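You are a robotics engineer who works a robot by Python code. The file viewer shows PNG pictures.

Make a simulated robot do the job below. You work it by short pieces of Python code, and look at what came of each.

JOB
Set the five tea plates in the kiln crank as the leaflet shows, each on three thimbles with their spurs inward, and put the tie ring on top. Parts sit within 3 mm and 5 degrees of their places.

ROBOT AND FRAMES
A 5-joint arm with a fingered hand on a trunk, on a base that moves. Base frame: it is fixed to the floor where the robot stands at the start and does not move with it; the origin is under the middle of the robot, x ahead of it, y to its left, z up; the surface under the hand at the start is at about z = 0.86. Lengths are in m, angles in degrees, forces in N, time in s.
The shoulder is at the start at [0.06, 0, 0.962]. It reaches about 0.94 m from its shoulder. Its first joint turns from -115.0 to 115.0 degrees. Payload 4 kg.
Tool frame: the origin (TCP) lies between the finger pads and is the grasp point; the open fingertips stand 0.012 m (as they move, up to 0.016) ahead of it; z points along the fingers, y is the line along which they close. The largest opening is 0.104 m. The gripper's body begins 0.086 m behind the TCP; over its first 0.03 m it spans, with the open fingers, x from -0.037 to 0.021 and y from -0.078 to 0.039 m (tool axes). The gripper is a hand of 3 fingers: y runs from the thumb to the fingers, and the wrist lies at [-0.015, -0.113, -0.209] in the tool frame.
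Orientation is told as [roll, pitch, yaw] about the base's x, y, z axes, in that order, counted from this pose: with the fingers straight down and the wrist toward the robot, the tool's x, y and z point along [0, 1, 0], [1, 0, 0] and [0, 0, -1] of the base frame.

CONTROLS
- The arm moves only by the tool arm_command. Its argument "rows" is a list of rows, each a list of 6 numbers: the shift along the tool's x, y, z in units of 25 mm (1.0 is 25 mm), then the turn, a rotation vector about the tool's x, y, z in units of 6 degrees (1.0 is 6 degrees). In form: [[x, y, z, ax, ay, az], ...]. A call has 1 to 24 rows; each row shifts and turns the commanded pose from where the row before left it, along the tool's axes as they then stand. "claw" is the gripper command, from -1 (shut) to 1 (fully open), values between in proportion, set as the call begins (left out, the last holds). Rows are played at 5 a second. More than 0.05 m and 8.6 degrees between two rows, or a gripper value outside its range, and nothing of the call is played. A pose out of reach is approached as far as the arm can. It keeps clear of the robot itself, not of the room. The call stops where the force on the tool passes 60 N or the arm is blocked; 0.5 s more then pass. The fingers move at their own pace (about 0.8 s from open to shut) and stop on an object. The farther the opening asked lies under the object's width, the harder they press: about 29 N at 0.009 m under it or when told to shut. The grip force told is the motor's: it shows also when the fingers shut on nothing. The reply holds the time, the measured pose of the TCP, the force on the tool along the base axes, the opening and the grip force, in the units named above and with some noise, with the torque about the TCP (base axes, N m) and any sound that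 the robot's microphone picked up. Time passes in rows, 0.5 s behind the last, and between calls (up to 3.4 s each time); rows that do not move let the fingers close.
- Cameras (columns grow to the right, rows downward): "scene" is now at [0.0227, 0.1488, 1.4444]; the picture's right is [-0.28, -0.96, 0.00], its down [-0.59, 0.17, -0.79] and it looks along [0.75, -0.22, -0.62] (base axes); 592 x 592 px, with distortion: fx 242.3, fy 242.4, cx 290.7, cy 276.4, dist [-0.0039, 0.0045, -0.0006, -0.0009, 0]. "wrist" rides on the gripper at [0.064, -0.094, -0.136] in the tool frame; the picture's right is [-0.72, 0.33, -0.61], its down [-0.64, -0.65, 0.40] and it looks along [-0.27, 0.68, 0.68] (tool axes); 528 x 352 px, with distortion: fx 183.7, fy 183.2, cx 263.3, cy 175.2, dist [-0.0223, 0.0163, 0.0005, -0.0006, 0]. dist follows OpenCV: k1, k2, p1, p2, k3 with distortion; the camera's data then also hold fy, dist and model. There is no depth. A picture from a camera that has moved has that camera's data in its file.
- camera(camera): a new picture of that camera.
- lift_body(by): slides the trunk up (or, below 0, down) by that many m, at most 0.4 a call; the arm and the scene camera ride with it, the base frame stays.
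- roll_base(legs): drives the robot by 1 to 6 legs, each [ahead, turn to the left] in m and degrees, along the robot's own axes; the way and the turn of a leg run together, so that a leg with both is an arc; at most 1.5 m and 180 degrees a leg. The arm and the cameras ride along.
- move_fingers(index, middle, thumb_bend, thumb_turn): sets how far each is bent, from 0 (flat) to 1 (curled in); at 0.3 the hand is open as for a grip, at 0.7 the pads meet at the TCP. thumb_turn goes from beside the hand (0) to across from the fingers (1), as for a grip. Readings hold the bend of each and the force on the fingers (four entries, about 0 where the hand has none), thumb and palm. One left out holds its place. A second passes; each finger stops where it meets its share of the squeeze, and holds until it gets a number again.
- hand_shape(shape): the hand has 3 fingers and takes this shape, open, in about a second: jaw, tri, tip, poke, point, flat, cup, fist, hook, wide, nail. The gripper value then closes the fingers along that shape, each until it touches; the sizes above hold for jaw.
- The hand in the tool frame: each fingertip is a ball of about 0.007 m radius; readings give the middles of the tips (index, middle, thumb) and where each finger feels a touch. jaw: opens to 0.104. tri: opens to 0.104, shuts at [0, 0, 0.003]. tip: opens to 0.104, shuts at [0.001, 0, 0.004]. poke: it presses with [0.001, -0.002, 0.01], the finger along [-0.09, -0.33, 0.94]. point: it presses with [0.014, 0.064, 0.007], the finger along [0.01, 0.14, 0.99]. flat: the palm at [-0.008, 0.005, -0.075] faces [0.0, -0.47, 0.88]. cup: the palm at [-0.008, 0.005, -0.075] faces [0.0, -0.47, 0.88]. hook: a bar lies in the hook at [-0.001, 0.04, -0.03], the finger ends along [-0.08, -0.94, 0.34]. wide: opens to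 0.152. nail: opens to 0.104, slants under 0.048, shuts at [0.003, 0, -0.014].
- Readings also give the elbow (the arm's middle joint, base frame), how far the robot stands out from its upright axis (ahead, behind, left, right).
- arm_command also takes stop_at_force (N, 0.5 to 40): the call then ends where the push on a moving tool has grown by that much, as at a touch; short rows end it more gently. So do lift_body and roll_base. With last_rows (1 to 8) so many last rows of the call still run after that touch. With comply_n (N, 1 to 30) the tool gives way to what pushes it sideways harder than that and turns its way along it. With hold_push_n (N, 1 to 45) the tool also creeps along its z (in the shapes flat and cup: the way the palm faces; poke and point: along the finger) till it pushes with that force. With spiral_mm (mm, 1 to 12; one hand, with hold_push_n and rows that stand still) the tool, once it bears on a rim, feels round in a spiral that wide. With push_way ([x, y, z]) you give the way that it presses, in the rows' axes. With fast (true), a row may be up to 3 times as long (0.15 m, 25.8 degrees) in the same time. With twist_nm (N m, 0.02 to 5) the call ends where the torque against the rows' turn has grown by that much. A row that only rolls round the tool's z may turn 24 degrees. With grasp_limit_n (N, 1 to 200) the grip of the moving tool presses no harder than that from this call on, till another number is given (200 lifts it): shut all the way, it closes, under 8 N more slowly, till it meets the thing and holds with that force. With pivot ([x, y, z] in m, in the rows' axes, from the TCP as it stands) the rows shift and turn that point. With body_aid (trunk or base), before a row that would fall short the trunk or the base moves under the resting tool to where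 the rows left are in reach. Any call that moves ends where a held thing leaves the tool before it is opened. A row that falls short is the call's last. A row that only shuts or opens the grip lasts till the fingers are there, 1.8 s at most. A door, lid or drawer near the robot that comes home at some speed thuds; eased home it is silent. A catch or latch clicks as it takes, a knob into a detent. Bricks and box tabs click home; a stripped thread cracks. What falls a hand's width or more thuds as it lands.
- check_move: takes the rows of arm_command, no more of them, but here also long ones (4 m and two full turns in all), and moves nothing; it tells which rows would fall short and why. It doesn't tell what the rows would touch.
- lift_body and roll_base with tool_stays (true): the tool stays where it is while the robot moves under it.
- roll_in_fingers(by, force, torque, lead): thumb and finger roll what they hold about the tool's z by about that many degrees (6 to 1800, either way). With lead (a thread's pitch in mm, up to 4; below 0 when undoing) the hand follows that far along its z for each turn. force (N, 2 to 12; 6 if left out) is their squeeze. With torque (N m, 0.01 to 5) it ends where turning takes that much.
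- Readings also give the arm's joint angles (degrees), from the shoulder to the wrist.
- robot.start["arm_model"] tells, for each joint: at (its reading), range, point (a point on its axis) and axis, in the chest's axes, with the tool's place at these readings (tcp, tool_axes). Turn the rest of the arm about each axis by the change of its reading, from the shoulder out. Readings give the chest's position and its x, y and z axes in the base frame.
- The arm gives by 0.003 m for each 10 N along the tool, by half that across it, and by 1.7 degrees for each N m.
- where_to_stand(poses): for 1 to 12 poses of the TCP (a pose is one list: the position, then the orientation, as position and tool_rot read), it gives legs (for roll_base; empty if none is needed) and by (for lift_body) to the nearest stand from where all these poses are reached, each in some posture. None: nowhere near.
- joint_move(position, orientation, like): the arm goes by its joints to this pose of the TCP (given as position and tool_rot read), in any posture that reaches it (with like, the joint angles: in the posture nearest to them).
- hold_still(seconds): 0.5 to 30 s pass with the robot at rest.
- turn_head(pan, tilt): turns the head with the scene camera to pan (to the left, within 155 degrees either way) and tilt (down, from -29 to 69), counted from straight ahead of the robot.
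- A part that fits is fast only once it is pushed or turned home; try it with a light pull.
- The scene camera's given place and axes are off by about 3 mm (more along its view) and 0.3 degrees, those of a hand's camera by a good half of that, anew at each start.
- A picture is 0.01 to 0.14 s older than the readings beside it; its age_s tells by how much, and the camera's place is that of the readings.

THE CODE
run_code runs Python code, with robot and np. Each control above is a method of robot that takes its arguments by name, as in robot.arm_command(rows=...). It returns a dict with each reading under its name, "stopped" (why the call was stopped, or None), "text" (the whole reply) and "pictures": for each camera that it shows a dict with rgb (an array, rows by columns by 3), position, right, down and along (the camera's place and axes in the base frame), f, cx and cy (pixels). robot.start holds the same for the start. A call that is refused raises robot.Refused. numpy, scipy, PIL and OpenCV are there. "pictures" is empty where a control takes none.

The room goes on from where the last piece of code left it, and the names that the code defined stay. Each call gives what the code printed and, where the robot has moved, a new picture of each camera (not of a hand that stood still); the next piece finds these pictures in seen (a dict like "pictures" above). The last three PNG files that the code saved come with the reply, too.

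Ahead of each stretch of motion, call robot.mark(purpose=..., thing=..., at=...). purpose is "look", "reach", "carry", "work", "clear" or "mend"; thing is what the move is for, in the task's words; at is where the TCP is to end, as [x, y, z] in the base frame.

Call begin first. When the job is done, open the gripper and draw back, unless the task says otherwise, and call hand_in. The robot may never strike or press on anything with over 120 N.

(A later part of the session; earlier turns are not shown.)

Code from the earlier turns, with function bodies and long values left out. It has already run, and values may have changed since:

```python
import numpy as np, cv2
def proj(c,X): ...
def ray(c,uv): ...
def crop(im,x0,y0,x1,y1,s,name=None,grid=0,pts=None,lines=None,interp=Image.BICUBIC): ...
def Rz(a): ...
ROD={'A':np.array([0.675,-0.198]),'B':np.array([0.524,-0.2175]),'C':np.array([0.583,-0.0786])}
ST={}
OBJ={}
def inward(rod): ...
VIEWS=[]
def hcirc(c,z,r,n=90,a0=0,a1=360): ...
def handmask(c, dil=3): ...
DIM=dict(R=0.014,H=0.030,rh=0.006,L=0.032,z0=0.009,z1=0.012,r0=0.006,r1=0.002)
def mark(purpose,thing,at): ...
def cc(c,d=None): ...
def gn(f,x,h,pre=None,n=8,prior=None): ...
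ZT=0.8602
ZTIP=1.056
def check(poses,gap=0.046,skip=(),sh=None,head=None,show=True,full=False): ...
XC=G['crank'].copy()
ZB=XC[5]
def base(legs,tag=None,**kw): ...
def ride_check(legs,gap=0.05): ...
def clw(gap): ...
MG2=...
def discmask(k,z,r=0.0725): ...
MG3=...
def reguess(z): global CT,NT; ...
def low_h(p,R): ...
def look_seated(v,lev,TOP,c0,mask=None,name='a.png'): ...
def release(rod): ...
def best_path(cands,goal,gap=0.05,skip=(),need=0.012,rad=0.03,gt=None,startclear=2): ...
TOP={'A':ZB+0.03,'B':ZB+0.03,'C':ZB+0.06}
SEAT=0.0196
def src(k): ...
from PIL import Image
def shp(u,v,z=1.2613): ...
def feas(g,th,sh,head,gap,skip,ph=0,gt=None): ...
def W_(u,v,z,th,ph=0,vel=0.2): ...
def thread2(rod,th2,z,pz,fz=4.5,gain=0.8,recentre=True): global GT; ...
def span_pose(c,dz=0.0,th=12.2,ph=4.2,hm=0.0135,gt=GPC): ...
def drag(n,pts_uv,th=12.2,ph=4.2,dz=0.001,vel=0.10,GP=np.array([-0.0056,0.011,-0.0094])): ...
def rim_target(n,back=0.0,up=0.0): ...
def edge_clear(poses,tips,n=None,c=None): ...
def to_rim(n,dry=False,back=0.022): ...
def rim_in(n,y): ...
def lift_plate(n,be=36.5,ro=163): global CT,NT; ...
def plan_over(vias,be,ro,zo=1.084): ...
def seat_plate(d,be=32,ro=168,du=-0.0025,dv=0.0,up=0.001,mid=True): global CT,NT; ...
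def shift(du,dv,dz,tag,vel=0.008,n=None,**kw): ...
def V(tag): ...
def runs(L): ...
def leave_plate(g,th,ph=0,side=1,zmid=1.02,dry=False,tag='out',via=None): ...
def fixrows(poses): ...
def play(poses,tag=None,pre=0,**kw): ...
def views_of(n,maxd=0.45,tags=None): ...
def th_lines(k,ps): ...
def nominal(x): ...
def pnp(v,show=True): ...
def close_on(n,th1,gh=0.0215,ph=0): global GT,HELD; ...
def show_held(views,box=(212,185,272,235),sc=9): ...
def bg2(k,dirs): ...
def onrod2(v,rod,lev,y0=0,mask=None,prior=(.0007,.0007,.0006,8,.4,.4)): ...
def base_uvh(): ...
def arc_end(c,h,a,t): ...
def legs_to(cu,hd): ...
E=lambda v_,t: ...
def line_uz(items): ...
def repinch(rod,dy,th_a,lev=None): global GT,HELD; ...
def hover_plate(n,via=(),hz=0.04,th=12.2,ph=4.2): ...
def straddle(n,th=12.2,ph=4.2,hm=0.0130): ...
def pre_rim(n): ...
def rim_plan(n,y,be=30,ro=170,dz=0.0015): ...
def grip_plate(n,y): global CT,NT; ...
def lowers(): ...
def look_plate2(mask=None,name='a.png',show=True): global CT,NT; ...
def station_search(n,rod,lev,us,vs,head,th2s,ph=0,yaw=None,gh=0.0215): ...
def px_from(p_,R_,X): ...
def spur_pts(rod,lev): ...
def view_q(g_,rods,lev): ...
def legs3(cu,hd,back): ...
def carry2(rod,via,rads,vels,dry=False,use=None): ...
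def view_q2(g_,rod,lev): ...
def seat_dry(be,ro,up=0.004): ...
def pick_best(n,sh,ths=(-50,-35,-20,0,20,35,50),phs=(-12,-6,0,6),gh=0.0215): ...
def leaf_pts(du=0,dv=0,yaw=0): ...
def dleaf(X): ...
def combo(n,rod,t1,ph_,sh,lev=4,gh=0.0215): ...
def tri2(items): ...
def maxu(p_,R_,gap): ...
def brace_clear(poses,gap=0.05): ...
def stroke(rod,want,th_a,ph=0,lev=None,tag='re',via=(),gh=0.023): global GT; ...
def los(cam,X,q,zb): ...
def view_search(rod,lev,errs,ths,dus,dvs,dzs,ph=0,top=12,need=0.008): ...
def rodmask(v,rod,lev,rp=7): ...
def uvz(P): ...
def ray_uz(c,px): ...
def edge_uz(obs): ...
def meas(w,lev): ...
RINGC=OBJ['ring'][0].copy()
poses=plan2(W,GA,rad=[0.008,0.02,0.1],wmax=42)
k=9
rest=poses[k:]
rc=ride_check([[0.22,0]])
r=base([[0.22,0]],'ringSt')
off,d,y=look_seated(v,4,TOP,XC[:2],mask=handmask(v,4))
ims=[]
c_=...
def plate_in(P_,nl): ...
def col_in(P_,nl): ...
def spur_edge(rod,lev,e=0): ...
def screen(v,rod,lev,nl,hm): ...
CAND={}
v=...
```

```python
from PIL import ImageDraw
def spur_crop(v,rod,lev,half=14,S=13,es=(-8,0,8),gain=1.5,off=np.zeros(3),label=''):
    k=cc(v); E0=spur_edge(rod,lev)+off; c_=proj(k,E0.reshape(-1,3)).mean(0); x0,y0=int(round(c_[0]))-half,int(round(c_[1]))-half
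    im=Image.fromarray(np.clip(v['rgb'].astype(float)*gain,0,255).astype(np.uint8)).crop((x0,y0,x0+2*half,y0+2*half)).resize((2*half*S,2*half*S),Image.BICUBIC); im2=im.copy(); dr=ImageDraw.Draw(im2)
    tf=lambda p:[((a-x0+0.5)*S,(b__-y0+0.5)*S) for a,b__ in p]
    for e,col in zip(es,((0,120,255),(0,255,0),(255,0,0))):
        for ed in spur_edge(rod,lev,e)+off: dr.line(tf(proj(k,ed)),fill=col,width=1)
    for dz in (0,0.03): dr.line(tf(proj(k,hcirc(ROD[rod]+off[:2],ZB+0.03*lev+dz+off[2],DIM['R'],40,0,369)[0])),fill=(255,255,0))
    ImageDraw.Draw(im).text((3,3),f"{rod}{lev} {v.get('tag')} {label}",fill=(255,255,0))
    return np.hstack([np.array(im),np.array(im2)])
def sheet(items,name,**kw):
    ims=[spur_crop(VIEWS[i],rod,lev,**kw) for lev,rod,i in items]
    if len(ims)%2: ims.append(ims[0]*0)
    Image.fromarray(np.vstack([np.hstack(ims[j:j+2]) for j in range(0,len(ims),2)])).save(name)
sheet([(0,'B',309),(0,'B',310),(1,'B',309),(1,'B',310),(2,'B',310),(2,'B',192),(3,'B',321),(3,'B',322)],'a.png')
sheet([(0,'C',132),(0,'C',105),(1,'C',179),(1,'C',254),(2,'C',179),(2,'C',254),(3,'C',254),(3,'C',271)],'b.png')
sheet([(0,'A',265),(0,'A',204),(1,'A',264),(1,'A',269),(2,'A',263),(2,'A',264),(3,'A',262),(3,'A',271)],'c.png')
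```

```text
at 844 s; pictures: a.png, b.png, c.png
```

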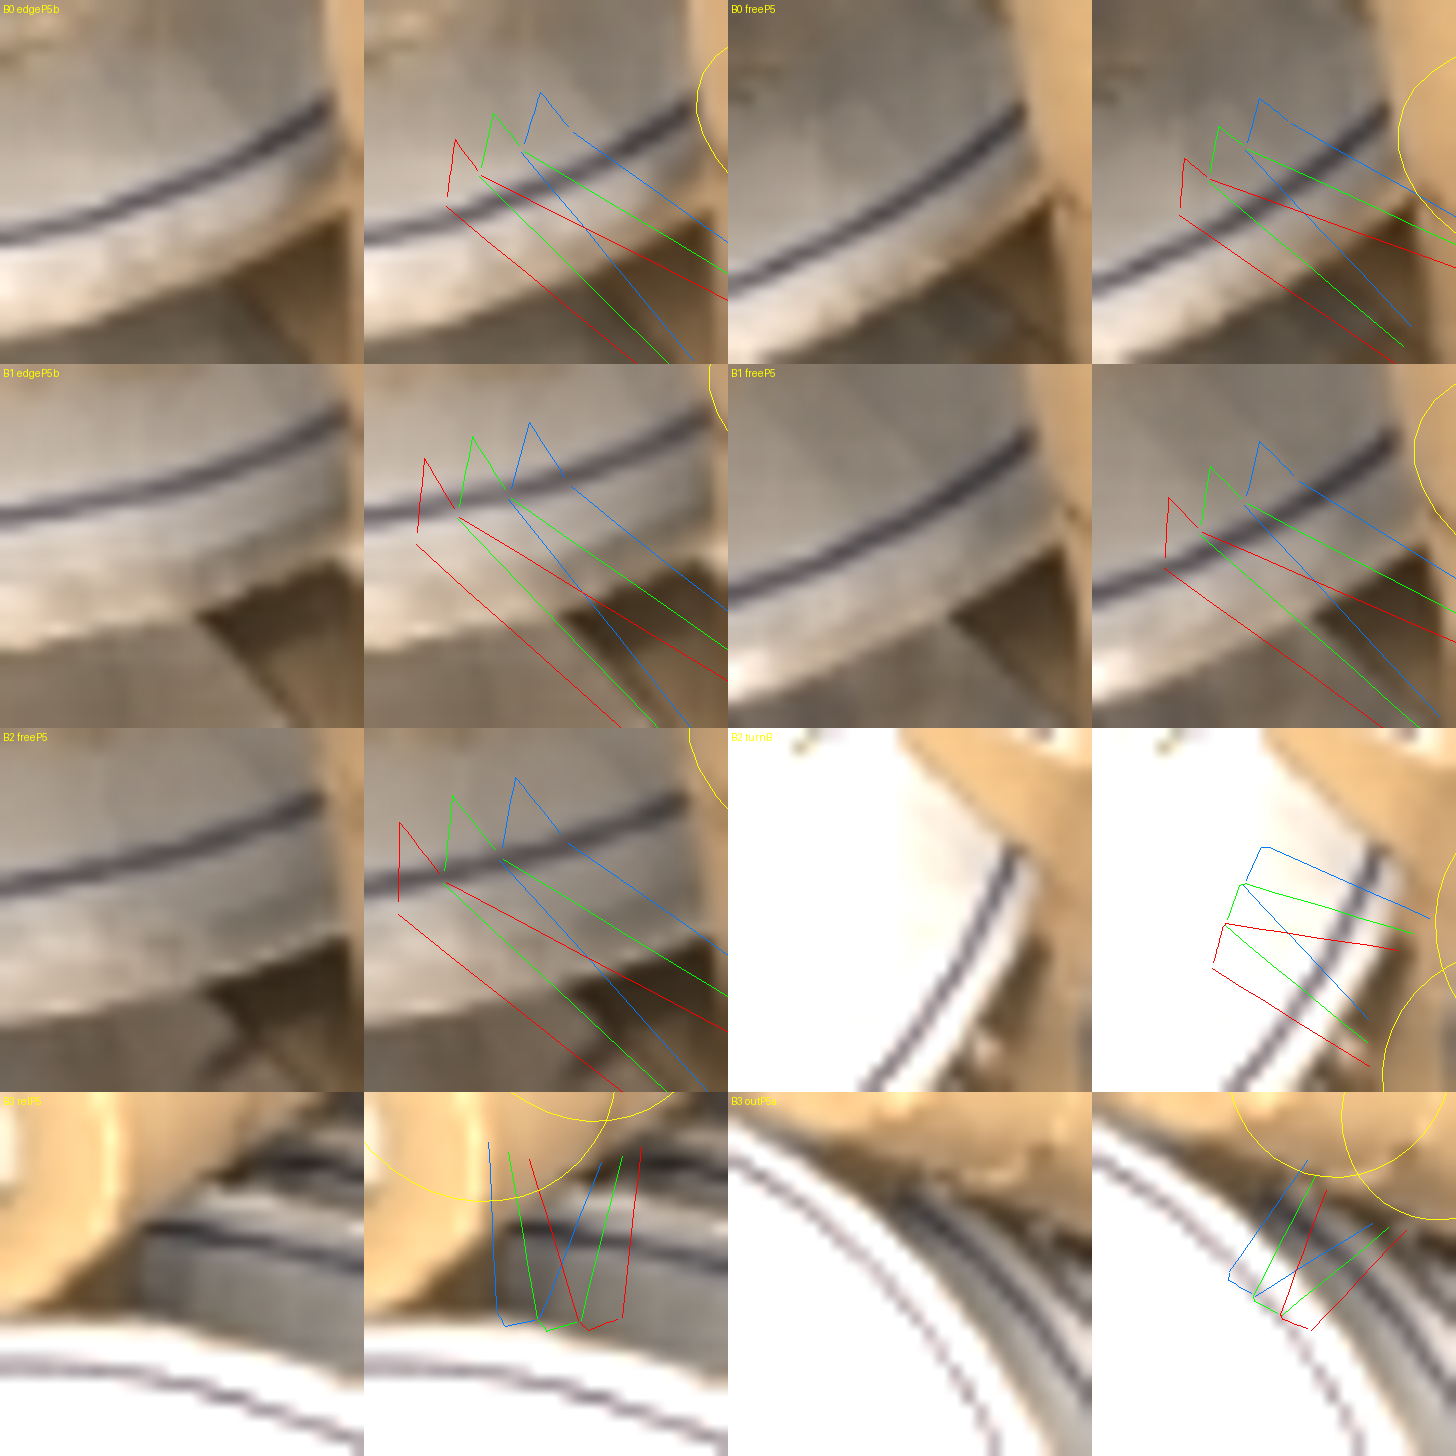

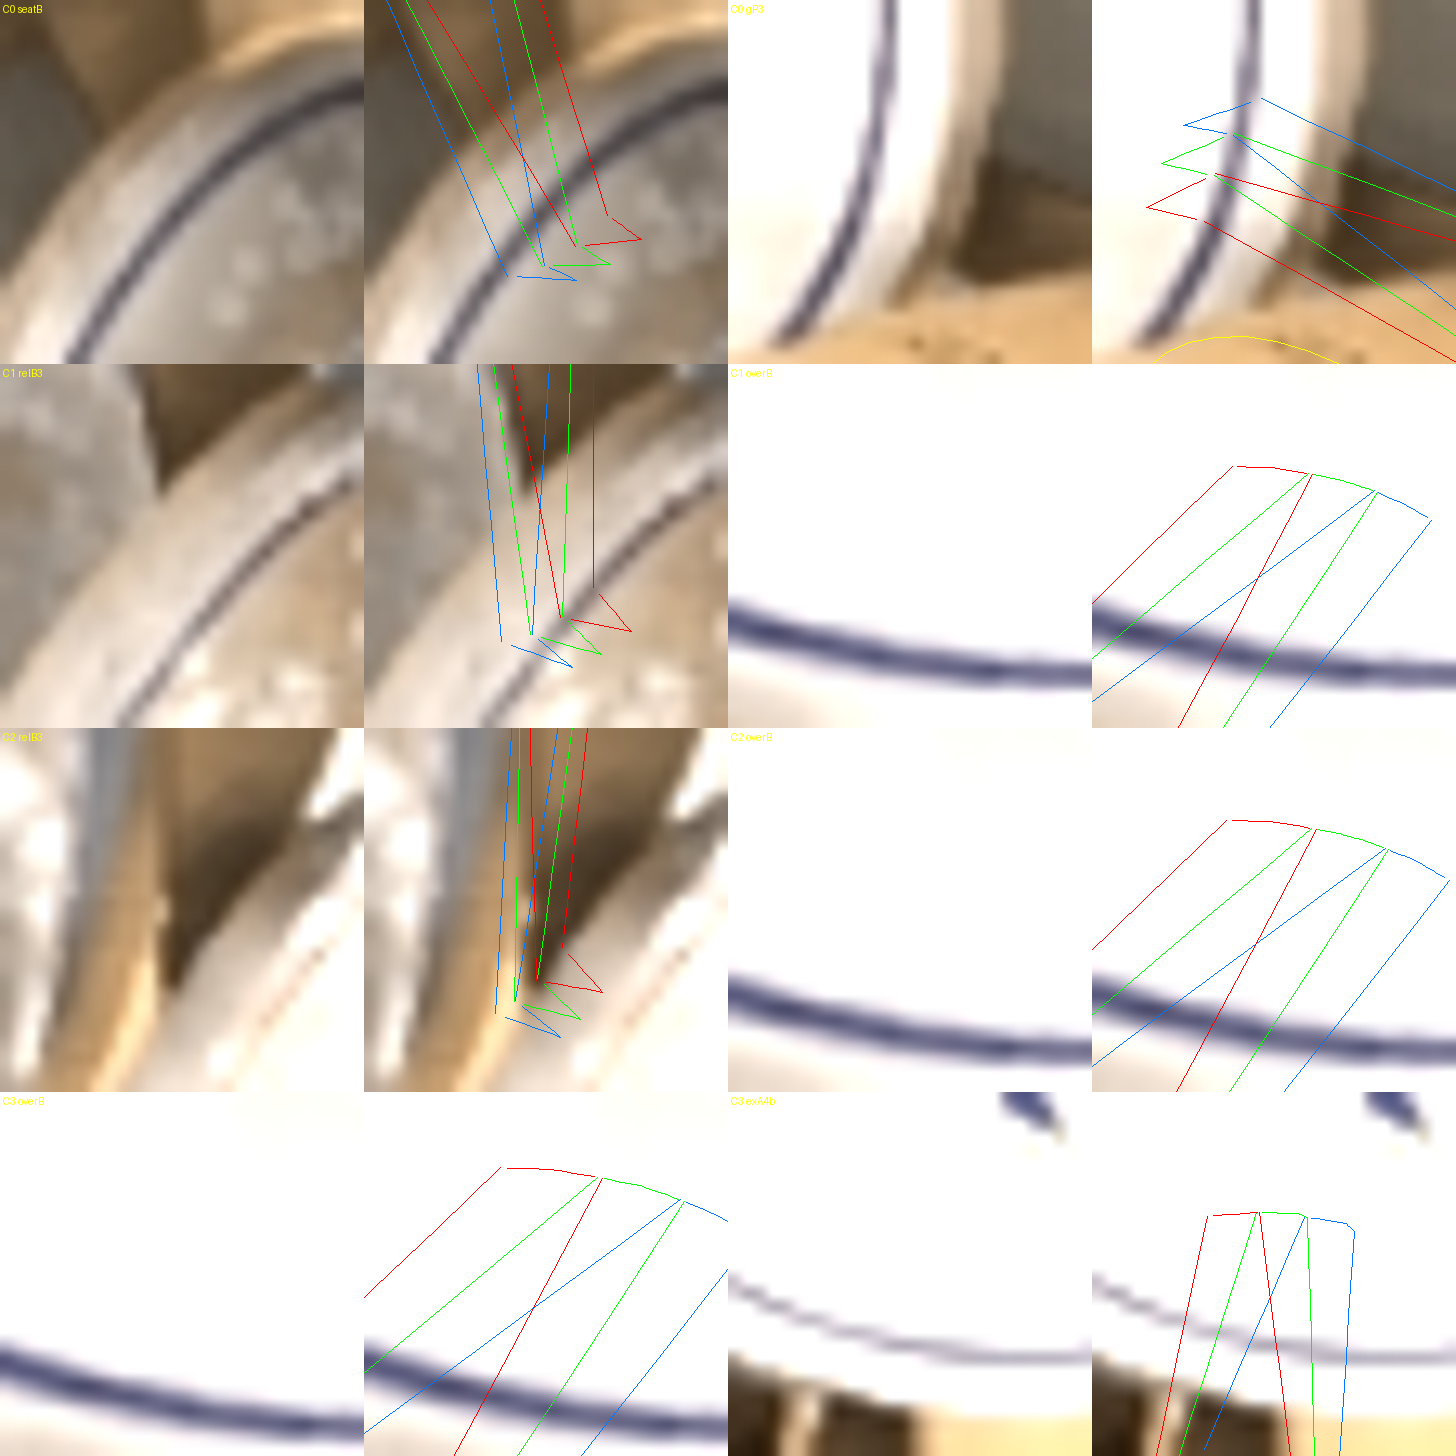

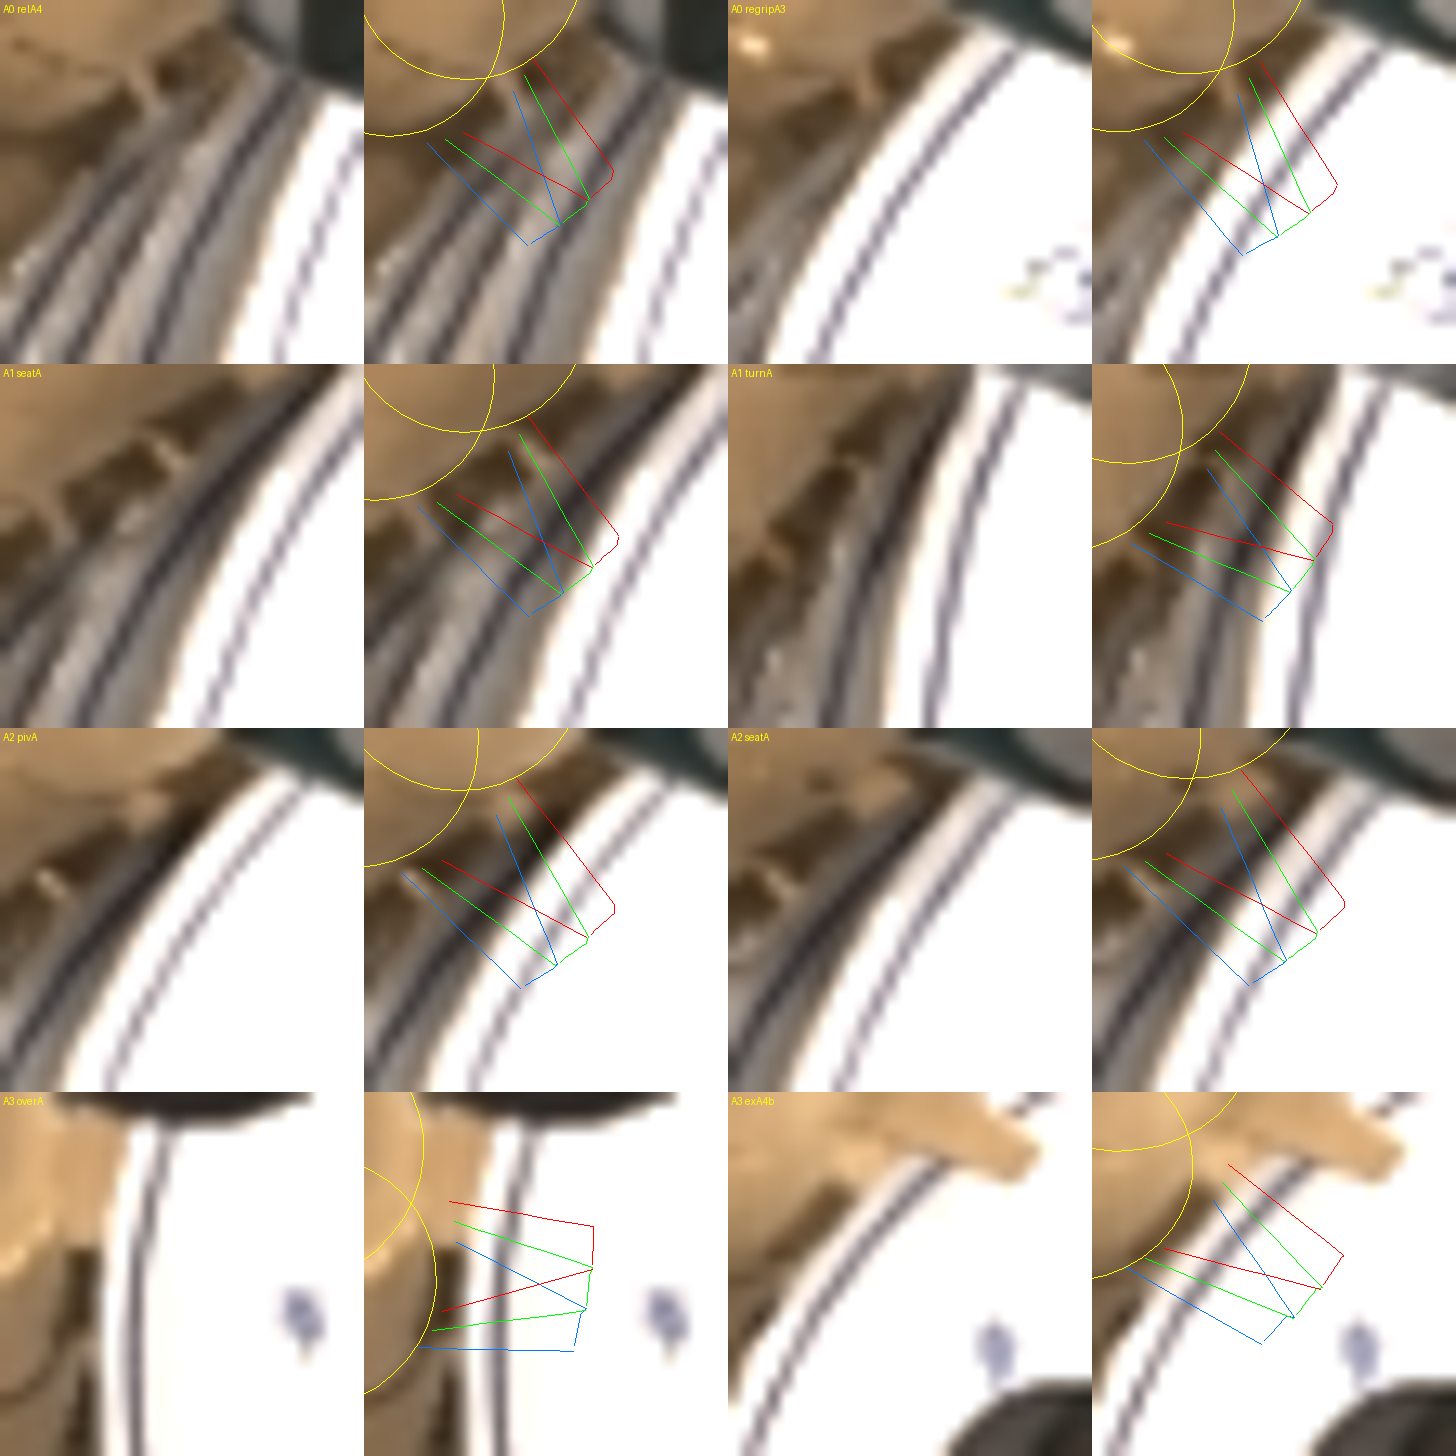

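```python
from scipy.ndimage import gaussian_filter
def spur_planes():
    D_=DIM; V_=np.array([[0.010,D_['w0']+0.0003,D_['z0']-0.0004],[0.010,-D_['w0']-0.0003,D_['z0']-0.0004],[0.010,0,D_['t0']],[D_['L'],D_['w1'],D_['z1']],[D_['L'],-D_['w1'],D_['z1']],[D_['L'],0,D_['t1']]])
    def pl(i,j,k_):
        n=np.cross(V_[j]-V_[i],V_[k_]-V_[i]); n/=np.linalg.norm(n); n*=np.sign(n@(V_[i]-V_.mean(0))); return np.r_[n,n@V_[i]]
    return np.array([pl(0,3,2),pl(1,4,2),pl(0,1,3),pl(3,4,5),pl(0,1,2)])
SPL=spur_planes()
def cast(o,d,rod,nl,yaws,pc,tops):
    N=len(d); tb=np.full(N,9.); lab=np.zeros(N,int); az=np.zeros(N)
    def put(t,ok,l):
        m=ok&(t<tb)&(t>0); tb[m]=t[m]; lab[m]=l if np.isscalar(l) else l[m]; return m
    def cyl(c,r_,z0,z1):
        w=o[:2]-c; a=(d[:,:2]**2).sum(1); b_=d[:,:2]@w; q=b_*b_-a*(w@w-r_*r_); t=(-b_-np.sqrt(np.maximum(q,0)))/a; z=o[2]+t*d[:,2]; return t,(q>0)&(z>z0)&(z<z1)
    def disc(c,z):
        t=(z-o[2])/d[:,2]; return t,np.hypot(*(o[:2]+t[:,None]*d[:,:2]-c).T)
    t,r_=disc(XC[:2],ZB); put(t,r_<0.1075,1); put(t,r_<0.0715,2)
    for n,q in ROD.items():
        t,ok=cyl(q,0.0126,ZB,tops[n]); m=put(t,ok,3 if n==rod else 4); P_=o[:2]+t[m,None]*d[m,:2]-q; az[m]=np.arctan2(P_[:,1],P_[:,0])
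        t,r_=disc(q,tops[n]); put(t,r_<0.0126,5); t,ok=cyl(q,0.0049,ZB,ZTIP-0.004); put(t,ok,6)
    for l in range(nl):
        z=ZB+0.03*l+SEAT; t,r_=disc(pc[l],z); put(t,r_<0.0700,np.where(np.abs(r_-0.0669)<0.0005,10+3*l+1,10+3*l)); t,ok=cyl(pc[l],0.0701,z-0.0024,z); put(t,ok,10+3*l+2)
        t,ok=cyl(pc[l],0.043,z-0.0155,z-0.002); put(t,ok,7)
    for l,e in enumerate(yaws):
        Rm=Rz(inward(rod)+e); oo=Rm.T@(o-np.r_[ROD[rod],ZB+0.03*l]); dn_=(d@Rm)@SPL[:,:3].T; t=(SPL[:,3]-SPL[:,:3]@oo)/np.where(np.abs(dn_)<1e-9,1e-9,dn_)
        tin=np.where(dn_<0,t,-9); tout=np.where(dn_>0,t,9).min(1); put(tin.max(1),tin.max(1)<tout,30+4*l+np.minimum(tin.argmax(1),3))
    return lab,az
class SP:
    def __init__(s,v,rod,lev,nl,tops=None,ss=4):
        s.v,s.rod,s.lev,s.nl,s.ss=v,rod,lev,nl,ss; s.k=cc(v); a=np.radians(inward(rod)); X=np.r_[ROD[rod]+0.013*np.array([np.cos(a),np.sin(a)]),ZB+0.03*lev+0.011]
        c_=proj(s.k,X[None])[0]; c2=proj(s.k,X+0.001*np.eye(3)); half=int(np.clip(np.linalg.norm(c2-c_,axis=1).max()*15,9,26))
        s.x0,s.y0=max(0,int(c_[0])-half),max(0,int(c_[1])-half); s.x1,s.y1=min(528,int(c_[0])+half+1),min(352,int(c_[1])+half+1); s.h,s.w=s.y1-s.y0,s.x1-s.x0
        gx,gy=np.meshgrid(s.x0+(np.arange(s.w*ss)+.5)/ss-.5,s.y0+(np.arange(s.h*ss)+.5)/ss-.5); s.d=np.array(ray(s.k,np.c_[gx.ravel(),gy.ravel()])).reshape(-1,3)
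        s.img=np.sqrt(v['rgb'][s.y0:s.y1,s.x0:s.x1].astype(float)*128); s.ok=~handmask(v,3)[s.y0:s.y1,s.x0:s.x1]; s.wt=s.ok.astype(float).ravel()
        s.tops=tops or {n:ZB+0.03*nl for n in ROD}; s.gx,s.gy=[g.ravel() for g in np.meshgrid(np.linspace(-1,1,s.w),np.linspace(-1,1,s.h))]; s.labs=None
    def res(s,x,rew=False):
        # x: yaw, camera xyz, own plate xy, lower plate xy, upper plate xy, lower yaw, upper yaw
        nt=int(round((s.tops[s.rod]-ZB)/0.03)); yaws=np.zeros(nt); yaws[s.lev]=x[0]; pc=np.tile(XC[:2],(s.nl,1)); pc[s.lev]+=x[4:6]
        if s.lev>0: pc[:s.lev]+=x[6:8]; yaws[s.lev-1]=x[10]
        pc[s.lev+1:]+=x[8:10]
        if s.lev+1<nt: yaws[s.lev+1]=x[11]
        lab,az=cast(np.array(s.k['position'])+x[1:4],s.d,s.rod,s.nl,yaws,pc,s.tops)
        if s.labs is None or rew: s.labs=[l for l in np.unique(lab) if (lab==l).sum()>4]
        dnv=lambda m:gaussian_filter(m.reshape(s.h,s.ss,s.w,s.ss).mean((1,3)),0.5,mode='nearest').ravel(); B=[]; reg=[]
        for l in s.labs:
            m=(lab==l).astype(float); b0=dnv(m); B+=[b0,b0*s.gx,b0*s.gy]; reg+=[1e-3,0.05,0.05]
            if l==3: B+=[dnv(m*np.cos(az)),dnv(m*np.sin(az)),dnv(m*np.cos(2*az)),dnv(m*np.sin(2*az))]; reg+=[0.02]*4
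        B.append(np.ones(s.h*s.w)); reg.append(1e-6); B=np.array(B).T; Y=s.img.reshape(-1,3); Bw=B*s.wt[:,None]
        C=np.linalg.solve(Bw.T@Bw+np.diag(reg),Bw.T@(Y*s.wt[:,None])); s.fit=B@C; r=Y-s.fit
        if rew: e=np.sqrt((r**2).mean(1)); s.wt=s.ok.ravel()/np.sqrt(1+(e/6)**2)
        return (r*s.wt[:,None]).ravel()
    def solve(s):
        h=[1.5]+[0.0003]*9+[1.5,1.5]; pr=[30,0.001,0.001,0.0008]+[0.002]*6+[5,5]
        x,sd,rms=gn(s.res,np.zeros(12),h,pre=lambda z:s.res(z,True),prior=pr,n=8); s.res(x); s.x=x; return x,sd,rms
    def show(s,S=None):
        a=np.hstack([s.img,s.fit.reshape(s.h,s.w,3)]); return np.array(Image.fromarray(np.clip(a*1.4,0,255).astype(np.uint8)).resize((480,240),Image.BICUBIC))
import time
def run(items,name):
    ims=[]
    for lev,rod,i in items:
        v=VIEWS[i]; nl=v['lev']; tops={n:ZB+0.03*(nl+(1 if ('s'+n) in v.get('objs',{}) and v['objs']['s'+n][2]>ZB+0.03*nl+0.01 else 0)) for n in ROD} if isinstance(v.get('objs'),dict) else None
        sp=SP(v,rod,lev,nl,tops); x,sd,rms=sp.solve(); print(rod,lev,v.get('tag'),i,'yaw',round(x[0],1),'+-',round(sd[0],1),'cam',(x[1:4]*1000).round(1),'plate',(x[4:6]*1000).round(1),'rms',round(rms,1)); ims.append(sp.show())
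    while len(ims)%3: ims.append(ims[0]*0)
    Image.fromarray(np.vstack([np.hstack(ims[j:j+3]) for j in range(0,len(ims),3)])).save(name)
t0=time.time(); run([(0,'B',309),(0,'B',310),(1,'B',309),(1,'B',310),(2,'B',310),(0,'C',132),(1,'C',179),(1,'C',132),(2,'C',179)],'a.png'); print(time.time()-t0, type(VIEWS[309].get('objs')))
```

```text
B 0 edgeP5b 309 yaw -4.3 +- 1.7 cam [ 0.2 -0.2 -0.2] plate [-0.3 -0.4] rms 2.7
B 0 freeP5 310 yaw -0.3 +- 2.0 cam [ 0.2 -0.1 -0.3] plate [-0.1 -0.2] rms 2.4
B 1 edgeP5b 309 yaw -4.0 +- 0.7 cam [ 0.  -0.3  0.5] plate [-1.3  1.8] rms 2.6
B 1 freeP5 310 yaw -3.9 +- 0.8 cam [ 0.2 -0.4 -0. ] plate [-0.3  0.6] rms 2.2
B 2 freeP5 310 yaw -4.2 +- 0.9 cam [-0.1 -0.9  0.3] plate [-0.2 -0.5] rms 2.3
C 0 seatB 132 yaw 2.3 +- 2.1 cam [ 0.3  1.6 -0.3] plate [0.5 2.6] rms 3.4
C 1 relB3 179 yaw 3.2 +- 1.1 cam [-0.2 -0.3  0.4] plate [-0.5 -0.8] rms 3.7
C 1 seatB 132 yaw -7.5 +- 0.9 cam [-0.3  0.2 -0.3] plate [-2.6  0.4] rms 3.2
C 2 relB3 179 yaw 1.2 +- 1.4 cam [ 0.7 -0.2 -0.1] plate [ 0.9 -0.3] rms 3.7
152.87795162200928 <class 'dict'>
at 844 s; pictures: a.png
```

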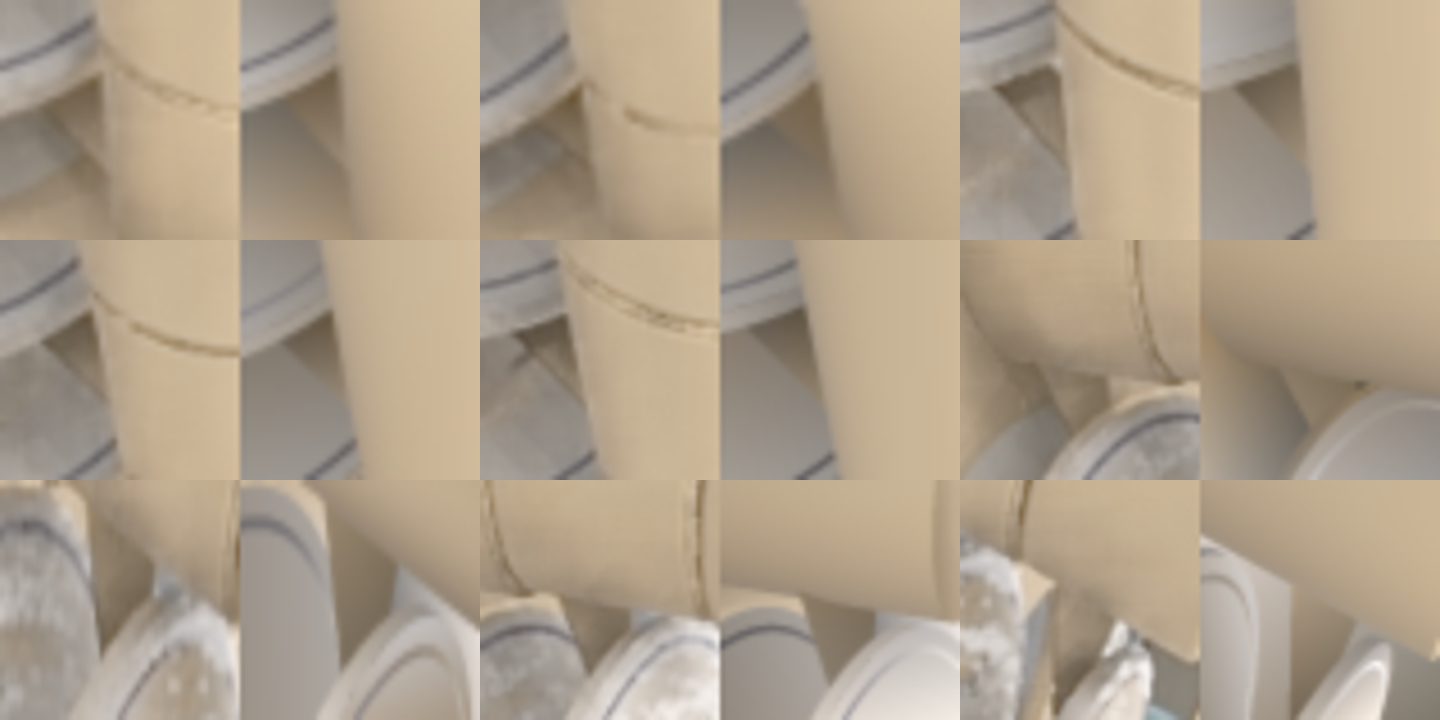

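```python
t0=time.time(); run([(3,'A',262),(3,'A',271),(3,'A',266),(2,'A',263),(1,'A',264),(0,'A',265),(3,'B',321),(3,'B',322),(3,'C',254),(3,'C',271),(3,'C',290),(4,'C',324)],'a.png'); print(time.time()-t0)
```

```text
A 3 overA 262 yaw -0.7 +- 0.9 cam [ 1.  -1.1  0.4] plate [-0.3 -1.7] rms 2.0
A 3 exA4b 271 yaw 3.1 +- 1.7 cam [-0.  -1.1  0.2] plate [-1.  -1.6] rms 2.5
A 3 exA4 266 yaw -2.2 +- 1.7 cam [ 0.6 -0.8 -0.1] plate [-0.3 -1.5] rms 2.8
A 2 pivA 263 yaw -1.2 +- 1.2 cam [ 0.4 -0.7 -0.1] plate [ 0.7 -0.5] rms 2.5
A 1 seatA 264 yaw 7.4 +- 0.9 cam [ 0.1 -0.9  0.5] plate [-0.6  0.1] rms 2.4
A 0 relA4 265 yaw -2.6 +- 1.3 cam [-0.3  0.1  0.1] plate [0.2 0.4] rms 2.3
B 3 relP5 321 yaw -1.3 +- 1.8 cam [-0.2 -0.  -0.2] plate [-0.1  0. ] rms 3.4
B 3 outP5a 322 yaw 0.6 +- 3.6 cam [-0.4  0.1  0.1] plate [-0.3 -0.2] rms 3.4
C 3 overB 254 yaw 3.7 +- 0.5 cam [ 0.5  0.2 -0. ] plate [ 0.1 -1. ] rms 3.1
C 3 exA4b 271 yaw 1.6 +- 0.5 cam [-0.6  0.1 -0.4] plate [-1.9 -1.1] rms 2.6
C 3 regripC4c 290 yaw 1.8 +- 1.6 cam [0.2 0.  0.2] plate [-0. -0.] rms 2.6
C 4 ringSt 324 yaw -7.0 +- 0.7 cam [-0.5 -0.4 -0. ] plate [-1.1  0.6] rms 3.2
119.86590361595154
at 844 s; pictures: a.png
```

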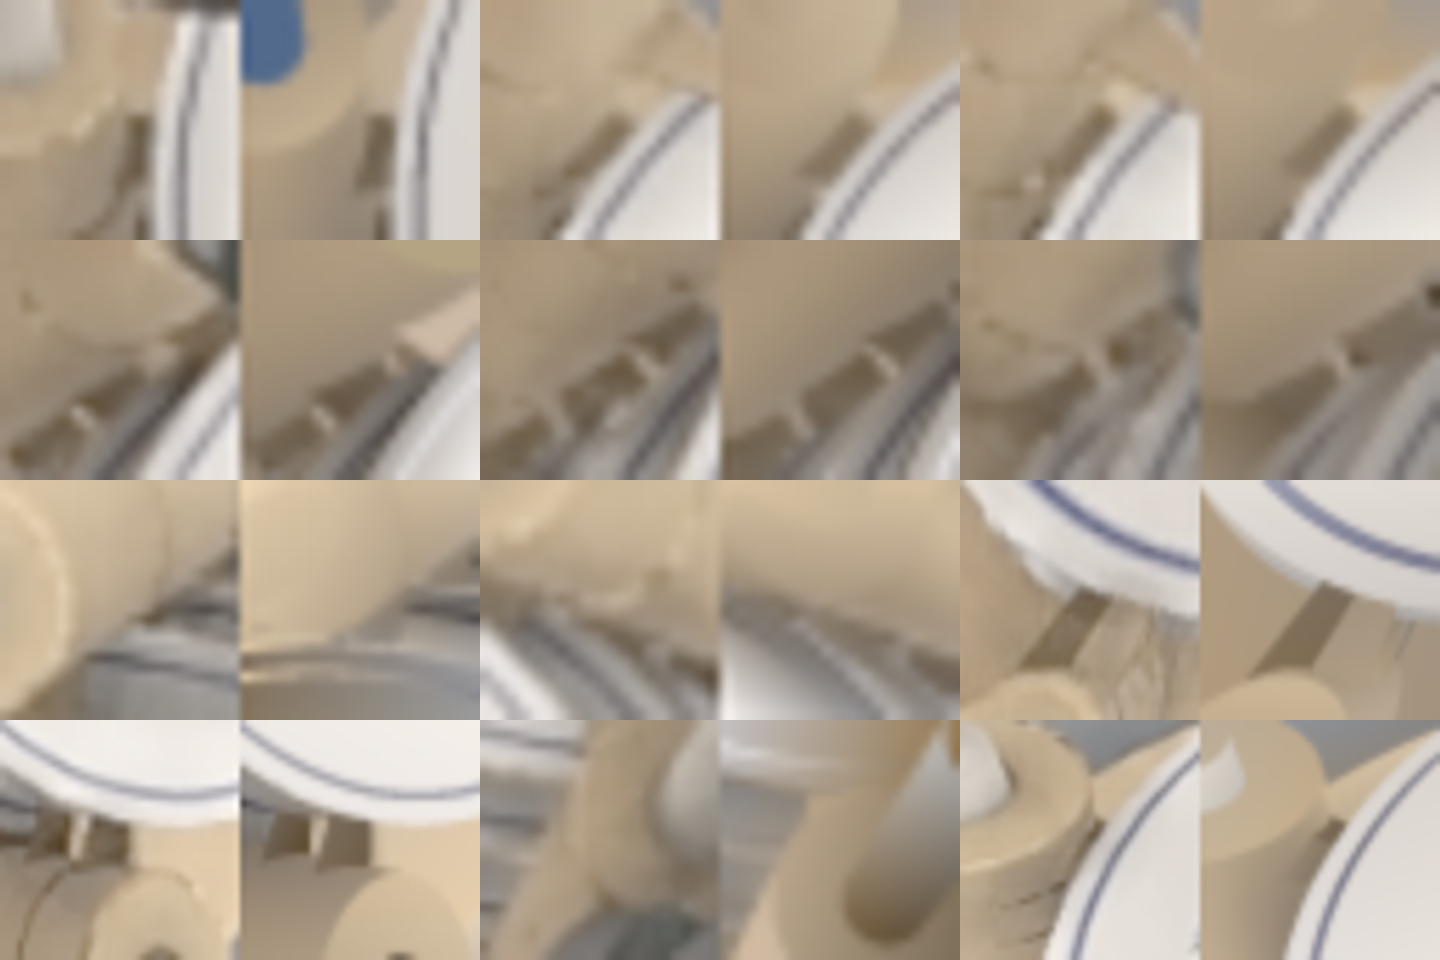

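```python
print(CAND[(1,'A')])
t0=time.time(); run([(1,'A',263),(1,'A',265),(1,'A',269),(1,'A',153),(1,'A',204),(1,'A',148),(0,'A',264),(0,'A',263),(2,'A',264),(0,'A',153),(0,'A',204),(0,'A',269)],'a.png'); print(time.time()-t0)
print([(i,w['tag']) for i,w in enumerate(VIEWS) if w.get('lev')==1 and w['rgb'].shape[1]==528][22:])
```

```text
[(0.5, 264, 'seatA', 4), (0.48, 263, 'pivA', 4), (0.36, 265, 'relA4', 4), (0.35, 269, 'turnA', 4), (0.28, 153, 'outA2b', 2), (0.24, 204, 'regripA3', 3), (0.24, 148, 'outA2', 2), (0.22, 268, 'regripA', 4), (0.22, 137, 'nose1', 2), (0.22, 136, 'outB2b', 2)]
A 1 pivA 263 yaw 5.1 +- 1.2 cam [ 0.4 -1.   0.2] plate [0.8 0.5] rms 2.7
A 1 relA4 265 yaw 2.1 +- 0.9 cam [-0.2 -0.1  0. ] plate [-0.4 -0.1] rms 1.4
A 1 turnA 269 yaw 5.0 +- 1.7 cam [ 0.1 -0.2  0.1] plate [-0.1 -0.8] rms 2.0
A 1 outA2b 153 yaw -0.1 +- 1.7 cam [ 0.7 -0.4 -0. ] plate [-0.6 -0.9] rms 3.3
A 1 regripA3 204 yaw -7.3 +- 1.8 cam [-0.4  0.1  0.3] plate [-0.6 -0.1] rms 1.1
A 1 outA2 148 yaw 8.8 +- 2.2 cam [ 0.4 -0.9  0.1] plate [ 0.6 -0.1] rms 3.6
A 0 seatA 264 yaw -3.6 +- 1.4 cam [0.4 0.1 0.2] plate [ 0.7 -0. ] rms 2.9
A 0 pivA 263 yaw -7.0 +- 1.2 cam [0.6 0.2 0. ] plate [0.6 0.3] rms 2.5
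A 2 seatA 264 yaw -2.0 +- 1.0 cam [ 0.2 -0.5  0. ] plate [ 0.4 -0.6] rms 1.6
A 0 outA2b 153 yaw -10.5 +- 2.9 cam [ 0.4 -0.8  0.4] plate [1.4 0.1] rms 3.5
A 0 regripA3 204 yaw -3.3 +- 1.6 cam [-0.3  0.2  0.2] plate [0.1 0.3] rms 1.9
A 0 turnA 269 yaw -6.9 +- 1.4 cam [ 0.5  0.2 -0.2] plate [0.2 0.5] rms 2.4
58.892847776412964
[(48, 'P4hold'), (49, 'P4down'), (50, 'P4open'), (51, 'th85'), (52, 'P4g2a'), (53, 'P4g2b'), (54, 'P4g2c'), (55, 'P4g2d'), (56, 'P4over'), (57, 'P4low'), (58, 'P4seat'), (59, 'P4rel'), (60, 'P4pitch'), (61, 'P4lat'), (62, 'P4lat2'), (63, 'P4lat3'), (64, 'P4lat4'), (65, 'P4ext'), (66, 'P4lat5'), (67, 'nudge0'), (68, 'nudge1'), (69, 'nudge2'), (70, 'hovM1'), (71, 'hovM1'), (72, 'atM1'), (73, 'gripM1'), (74, 'overC'), (75, 'pivC'), (76, 'seatC'), (77, 'relC1'), (78, 'hovL3'), (79, 'atL3'), (80, 'gripL3'), (81, 'overB'), (82, 'pivB'), (83, 'seatB'), (84, 'relB1'), (85, 'outB1'), (86, 'left1'), (87, 'hovL4'), (88, 'atL4'), (89, 'gripL4'), (90, 'upL4'), (91, 'backA1'), (92, 'overA'), (93, 'pivA'), (94, 'seatA'), (95, 'relA1'), (96, 'hovP3'), (97, 'wideP3'), (98, 'atP3'), (99, 'spanP3'), (100, 'edgeP3'), (101, 'freeP3'), (102, 'preP3'), (103, 'thP3'), (104, 'rimP3'), (105, 'gP3'), (106, 'upP3'), (107, 'holdP3'), (108, 'overP3'), (109, 'lowP3'), (110, 'seatP'), (111, 'ctrP3'), (112, 'easeP3'), (113, 'relP3')]
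at 844 s; pictures: a.png
```

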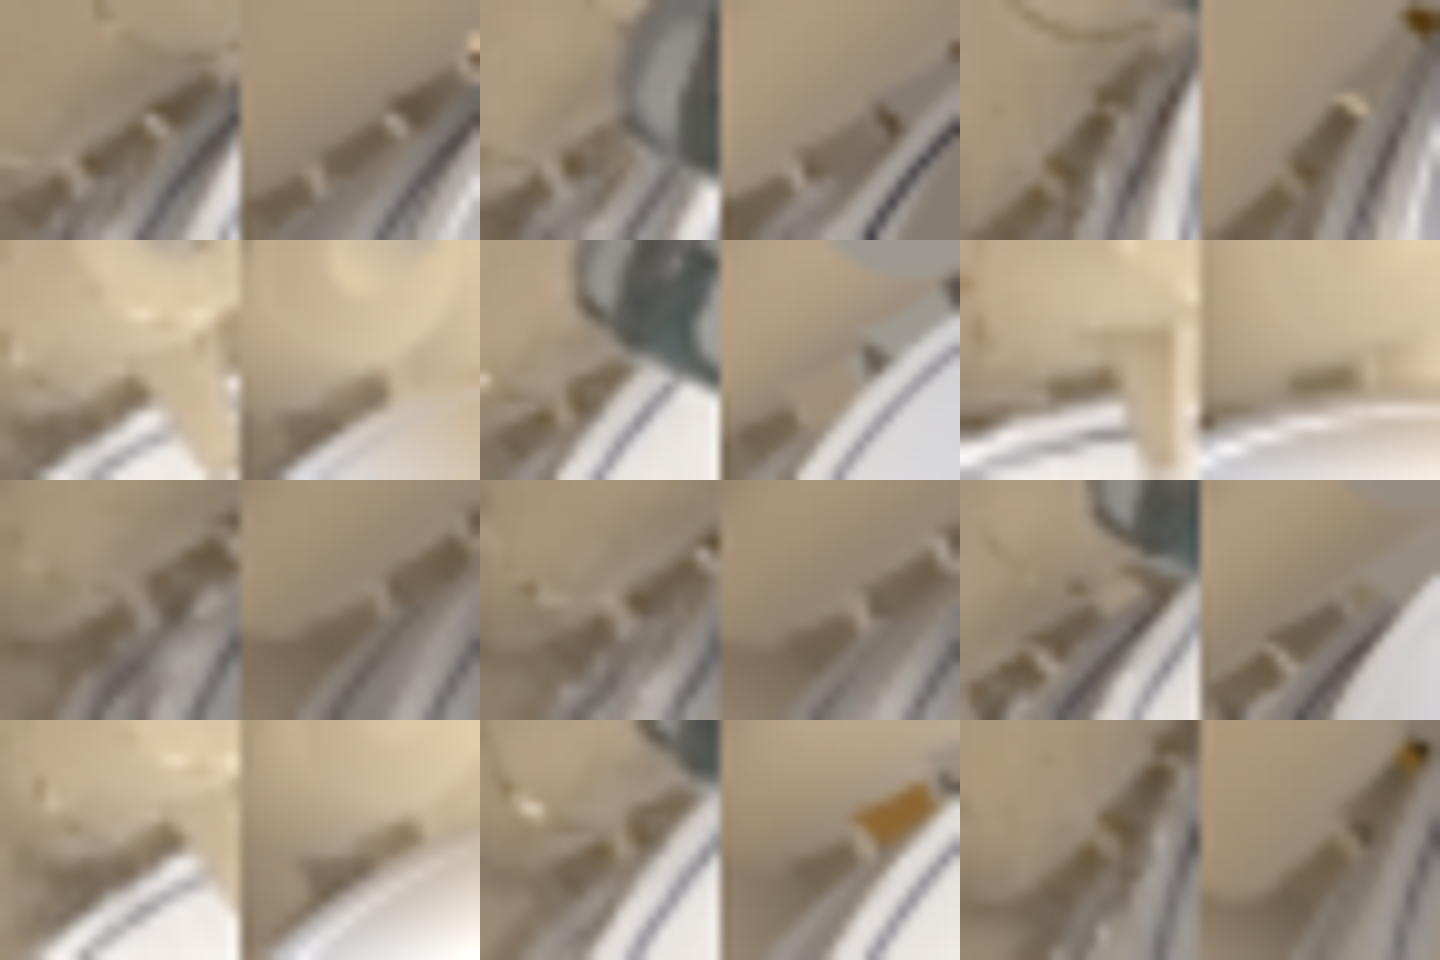

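```python
print([(i,w['tag'],w.get('lev')) for i,w in enumerate(VIEWS) if w['rgb'].shape[1]==528 and 14<i<48])
save=(ST['lev'],ST['plate_top'],ST['plate_c'])
try:
    for lev,idx in ((0,range(14,58)),(1,range(94,110))):
        ST['lev']=lev; ST['plate_top']=ZB+0.03*(lev-1)+SEAT if lev else ZB-0.001; ST['plate_c']=XC[:2]
        for i in idx:
            v=VIEWS[i]
            if v['rgb'].shape[1]!=528 or not isinstance(v.get('objs'),dict) or ('sA' not in v['objs'] and v['tag'] not in('seatA','relA1','relA0','relA')): continue
            k=cc(v); X=spur_pts('A',lev); dd=X[1]-k['position']
            if dd@k['along']<0.05 or np.linalg.norm(dd)>0.36: continue
            p=proj(k,X); 
            if not((p>12).all() and (p[:,0]<516).all() and (p[:,1]<340).all()): continue
            hm_=handmask(v,2)
            if hm_[int(p[1,1]),int(p[1,0])]: continue
            print(i,round(np.linalg.norm(dd),3),end=' '); onrod2(v,'A',lev,mask=hm_)
finally: ST['lev'],ST['plate_top'],ST['plate_c']=save
ims=[]
for i in (263,264,269):
    v=VIEWS[i]; k=cc(v); a=np.radians(inward('A')); c_=proj(k,np.r_[ROD['A']+0.012*np.array([np.cos(a),np.sin(a)]),ZB+0.045][None])[0]; x0,y0=int(c_[0])-20,int(c_[1])-20; S=12
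    gx,gy=np.meshgrid(x0+(np.arange(40*S)+.5)/S-.5,y0+(np.arange(40*S)+.5)/S-.5); d_=np.array(ray(k,np.c_[gx.ravel(),gy.ravel()])).reshape(-1,3)
    lab,az=cast(np.array(k['position']),d_,'A',4,np.zeros(4),np.tile(XC[:2],(4,1)),{n:ZB+0.12 for n in ROD})
    pal=np.full((60,3),200); pal[1]=(230,190,120); pal[3]=(150,120,80); pal[5]=(190,160,110); pal[11:28:3]=(0,0,120); pal[12:28:3]=(150,150,150); pal[30:60:4]=(255,120,0); pal[31:60:4]=(90,40,20); pal[0]=(60,60,70)
    im=np.array(Image.fromarray(np.clip(v['rgb']*1.8,0,255).astype(np.uint8)).crop((x0,y0,x0+40,y0+40)).resize((40*S,40*S),Image.BICUBIC)); ims.append(np.vstack([im,pal[lab].reshape(40*S,40*S,3).astype(np.uint8)]))
    print(i,uvz(k['position']).round(3))
Image.fromarray(np.hstack(ims)).save('a.png')
```

```text
[(15, 'seatA', 0), (16, 'relA0', 0), (17, 'preT2', 0), (18, 'hovT2', 0), (19, 'ride', 0), (20, 'atT2', 0), (21, 'gripT2', 0), (22, 'overB', 0), (23, 'pivB', 0), (24, 'pivB', 0), (25, 'seatB', 0), (26, 'relB0', 1), (27, 'preP4', 1), (28, 'hovP4', 1), (29, 'atP4', 1), (30, 'gripP4', 1), (31, 'atP4b', 1), (32, 'gripP4b', 1), (33, 'liftP4', 1), (34, 'rock', 1), (35, 'thumbopen', 1), (36, 'atP4c', 1), (37, 'P4c3a', 1), (38, 'P4c3b', 1), (39, 'P4c3c', 1), (40, 'P4l3', 1), (41, 'P4l3', 1), (42, 'P4edge', 1), (43, 'P4free', 1), (44, 'lifted', 1), (45, 'P4rim', 1), (46, 'P4pinch', 1), (47, 'P4up', 1)]
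14 0.15 seatA A off [-0.2  0.9] dz -0.9 yaw err 0.7 +- 1.9 [0.4 0.1] 4.1
15 0.149 seatA A off [-0.   0.3] dz -1.1 yaw err 3.9 +- 0.8 [0.2 0.4] 3.3
16 0.149 relA0 A off [-0.2 -0.6] dz -0.5 yaw err -4.4 +- 0.8 [ 0.4 -0.2] 4.0
94 0.147 seatA A off [0.7 3.8] dz -1.3 yaw err 12.9 +- 1.1 [ 0.2 -0.5] 4.4
95 0.148 relA1 A off [-0.9  0.5] dz -0.5 yaw err -2.7 +- 1.8 [ 0.  -0.8] 5.1
263 [0.691 0.164 1.183]
264 [0.691 0.164 1.172]
269 [0.685 0.161 1.175]
at 844 s; pictures: a.png
```

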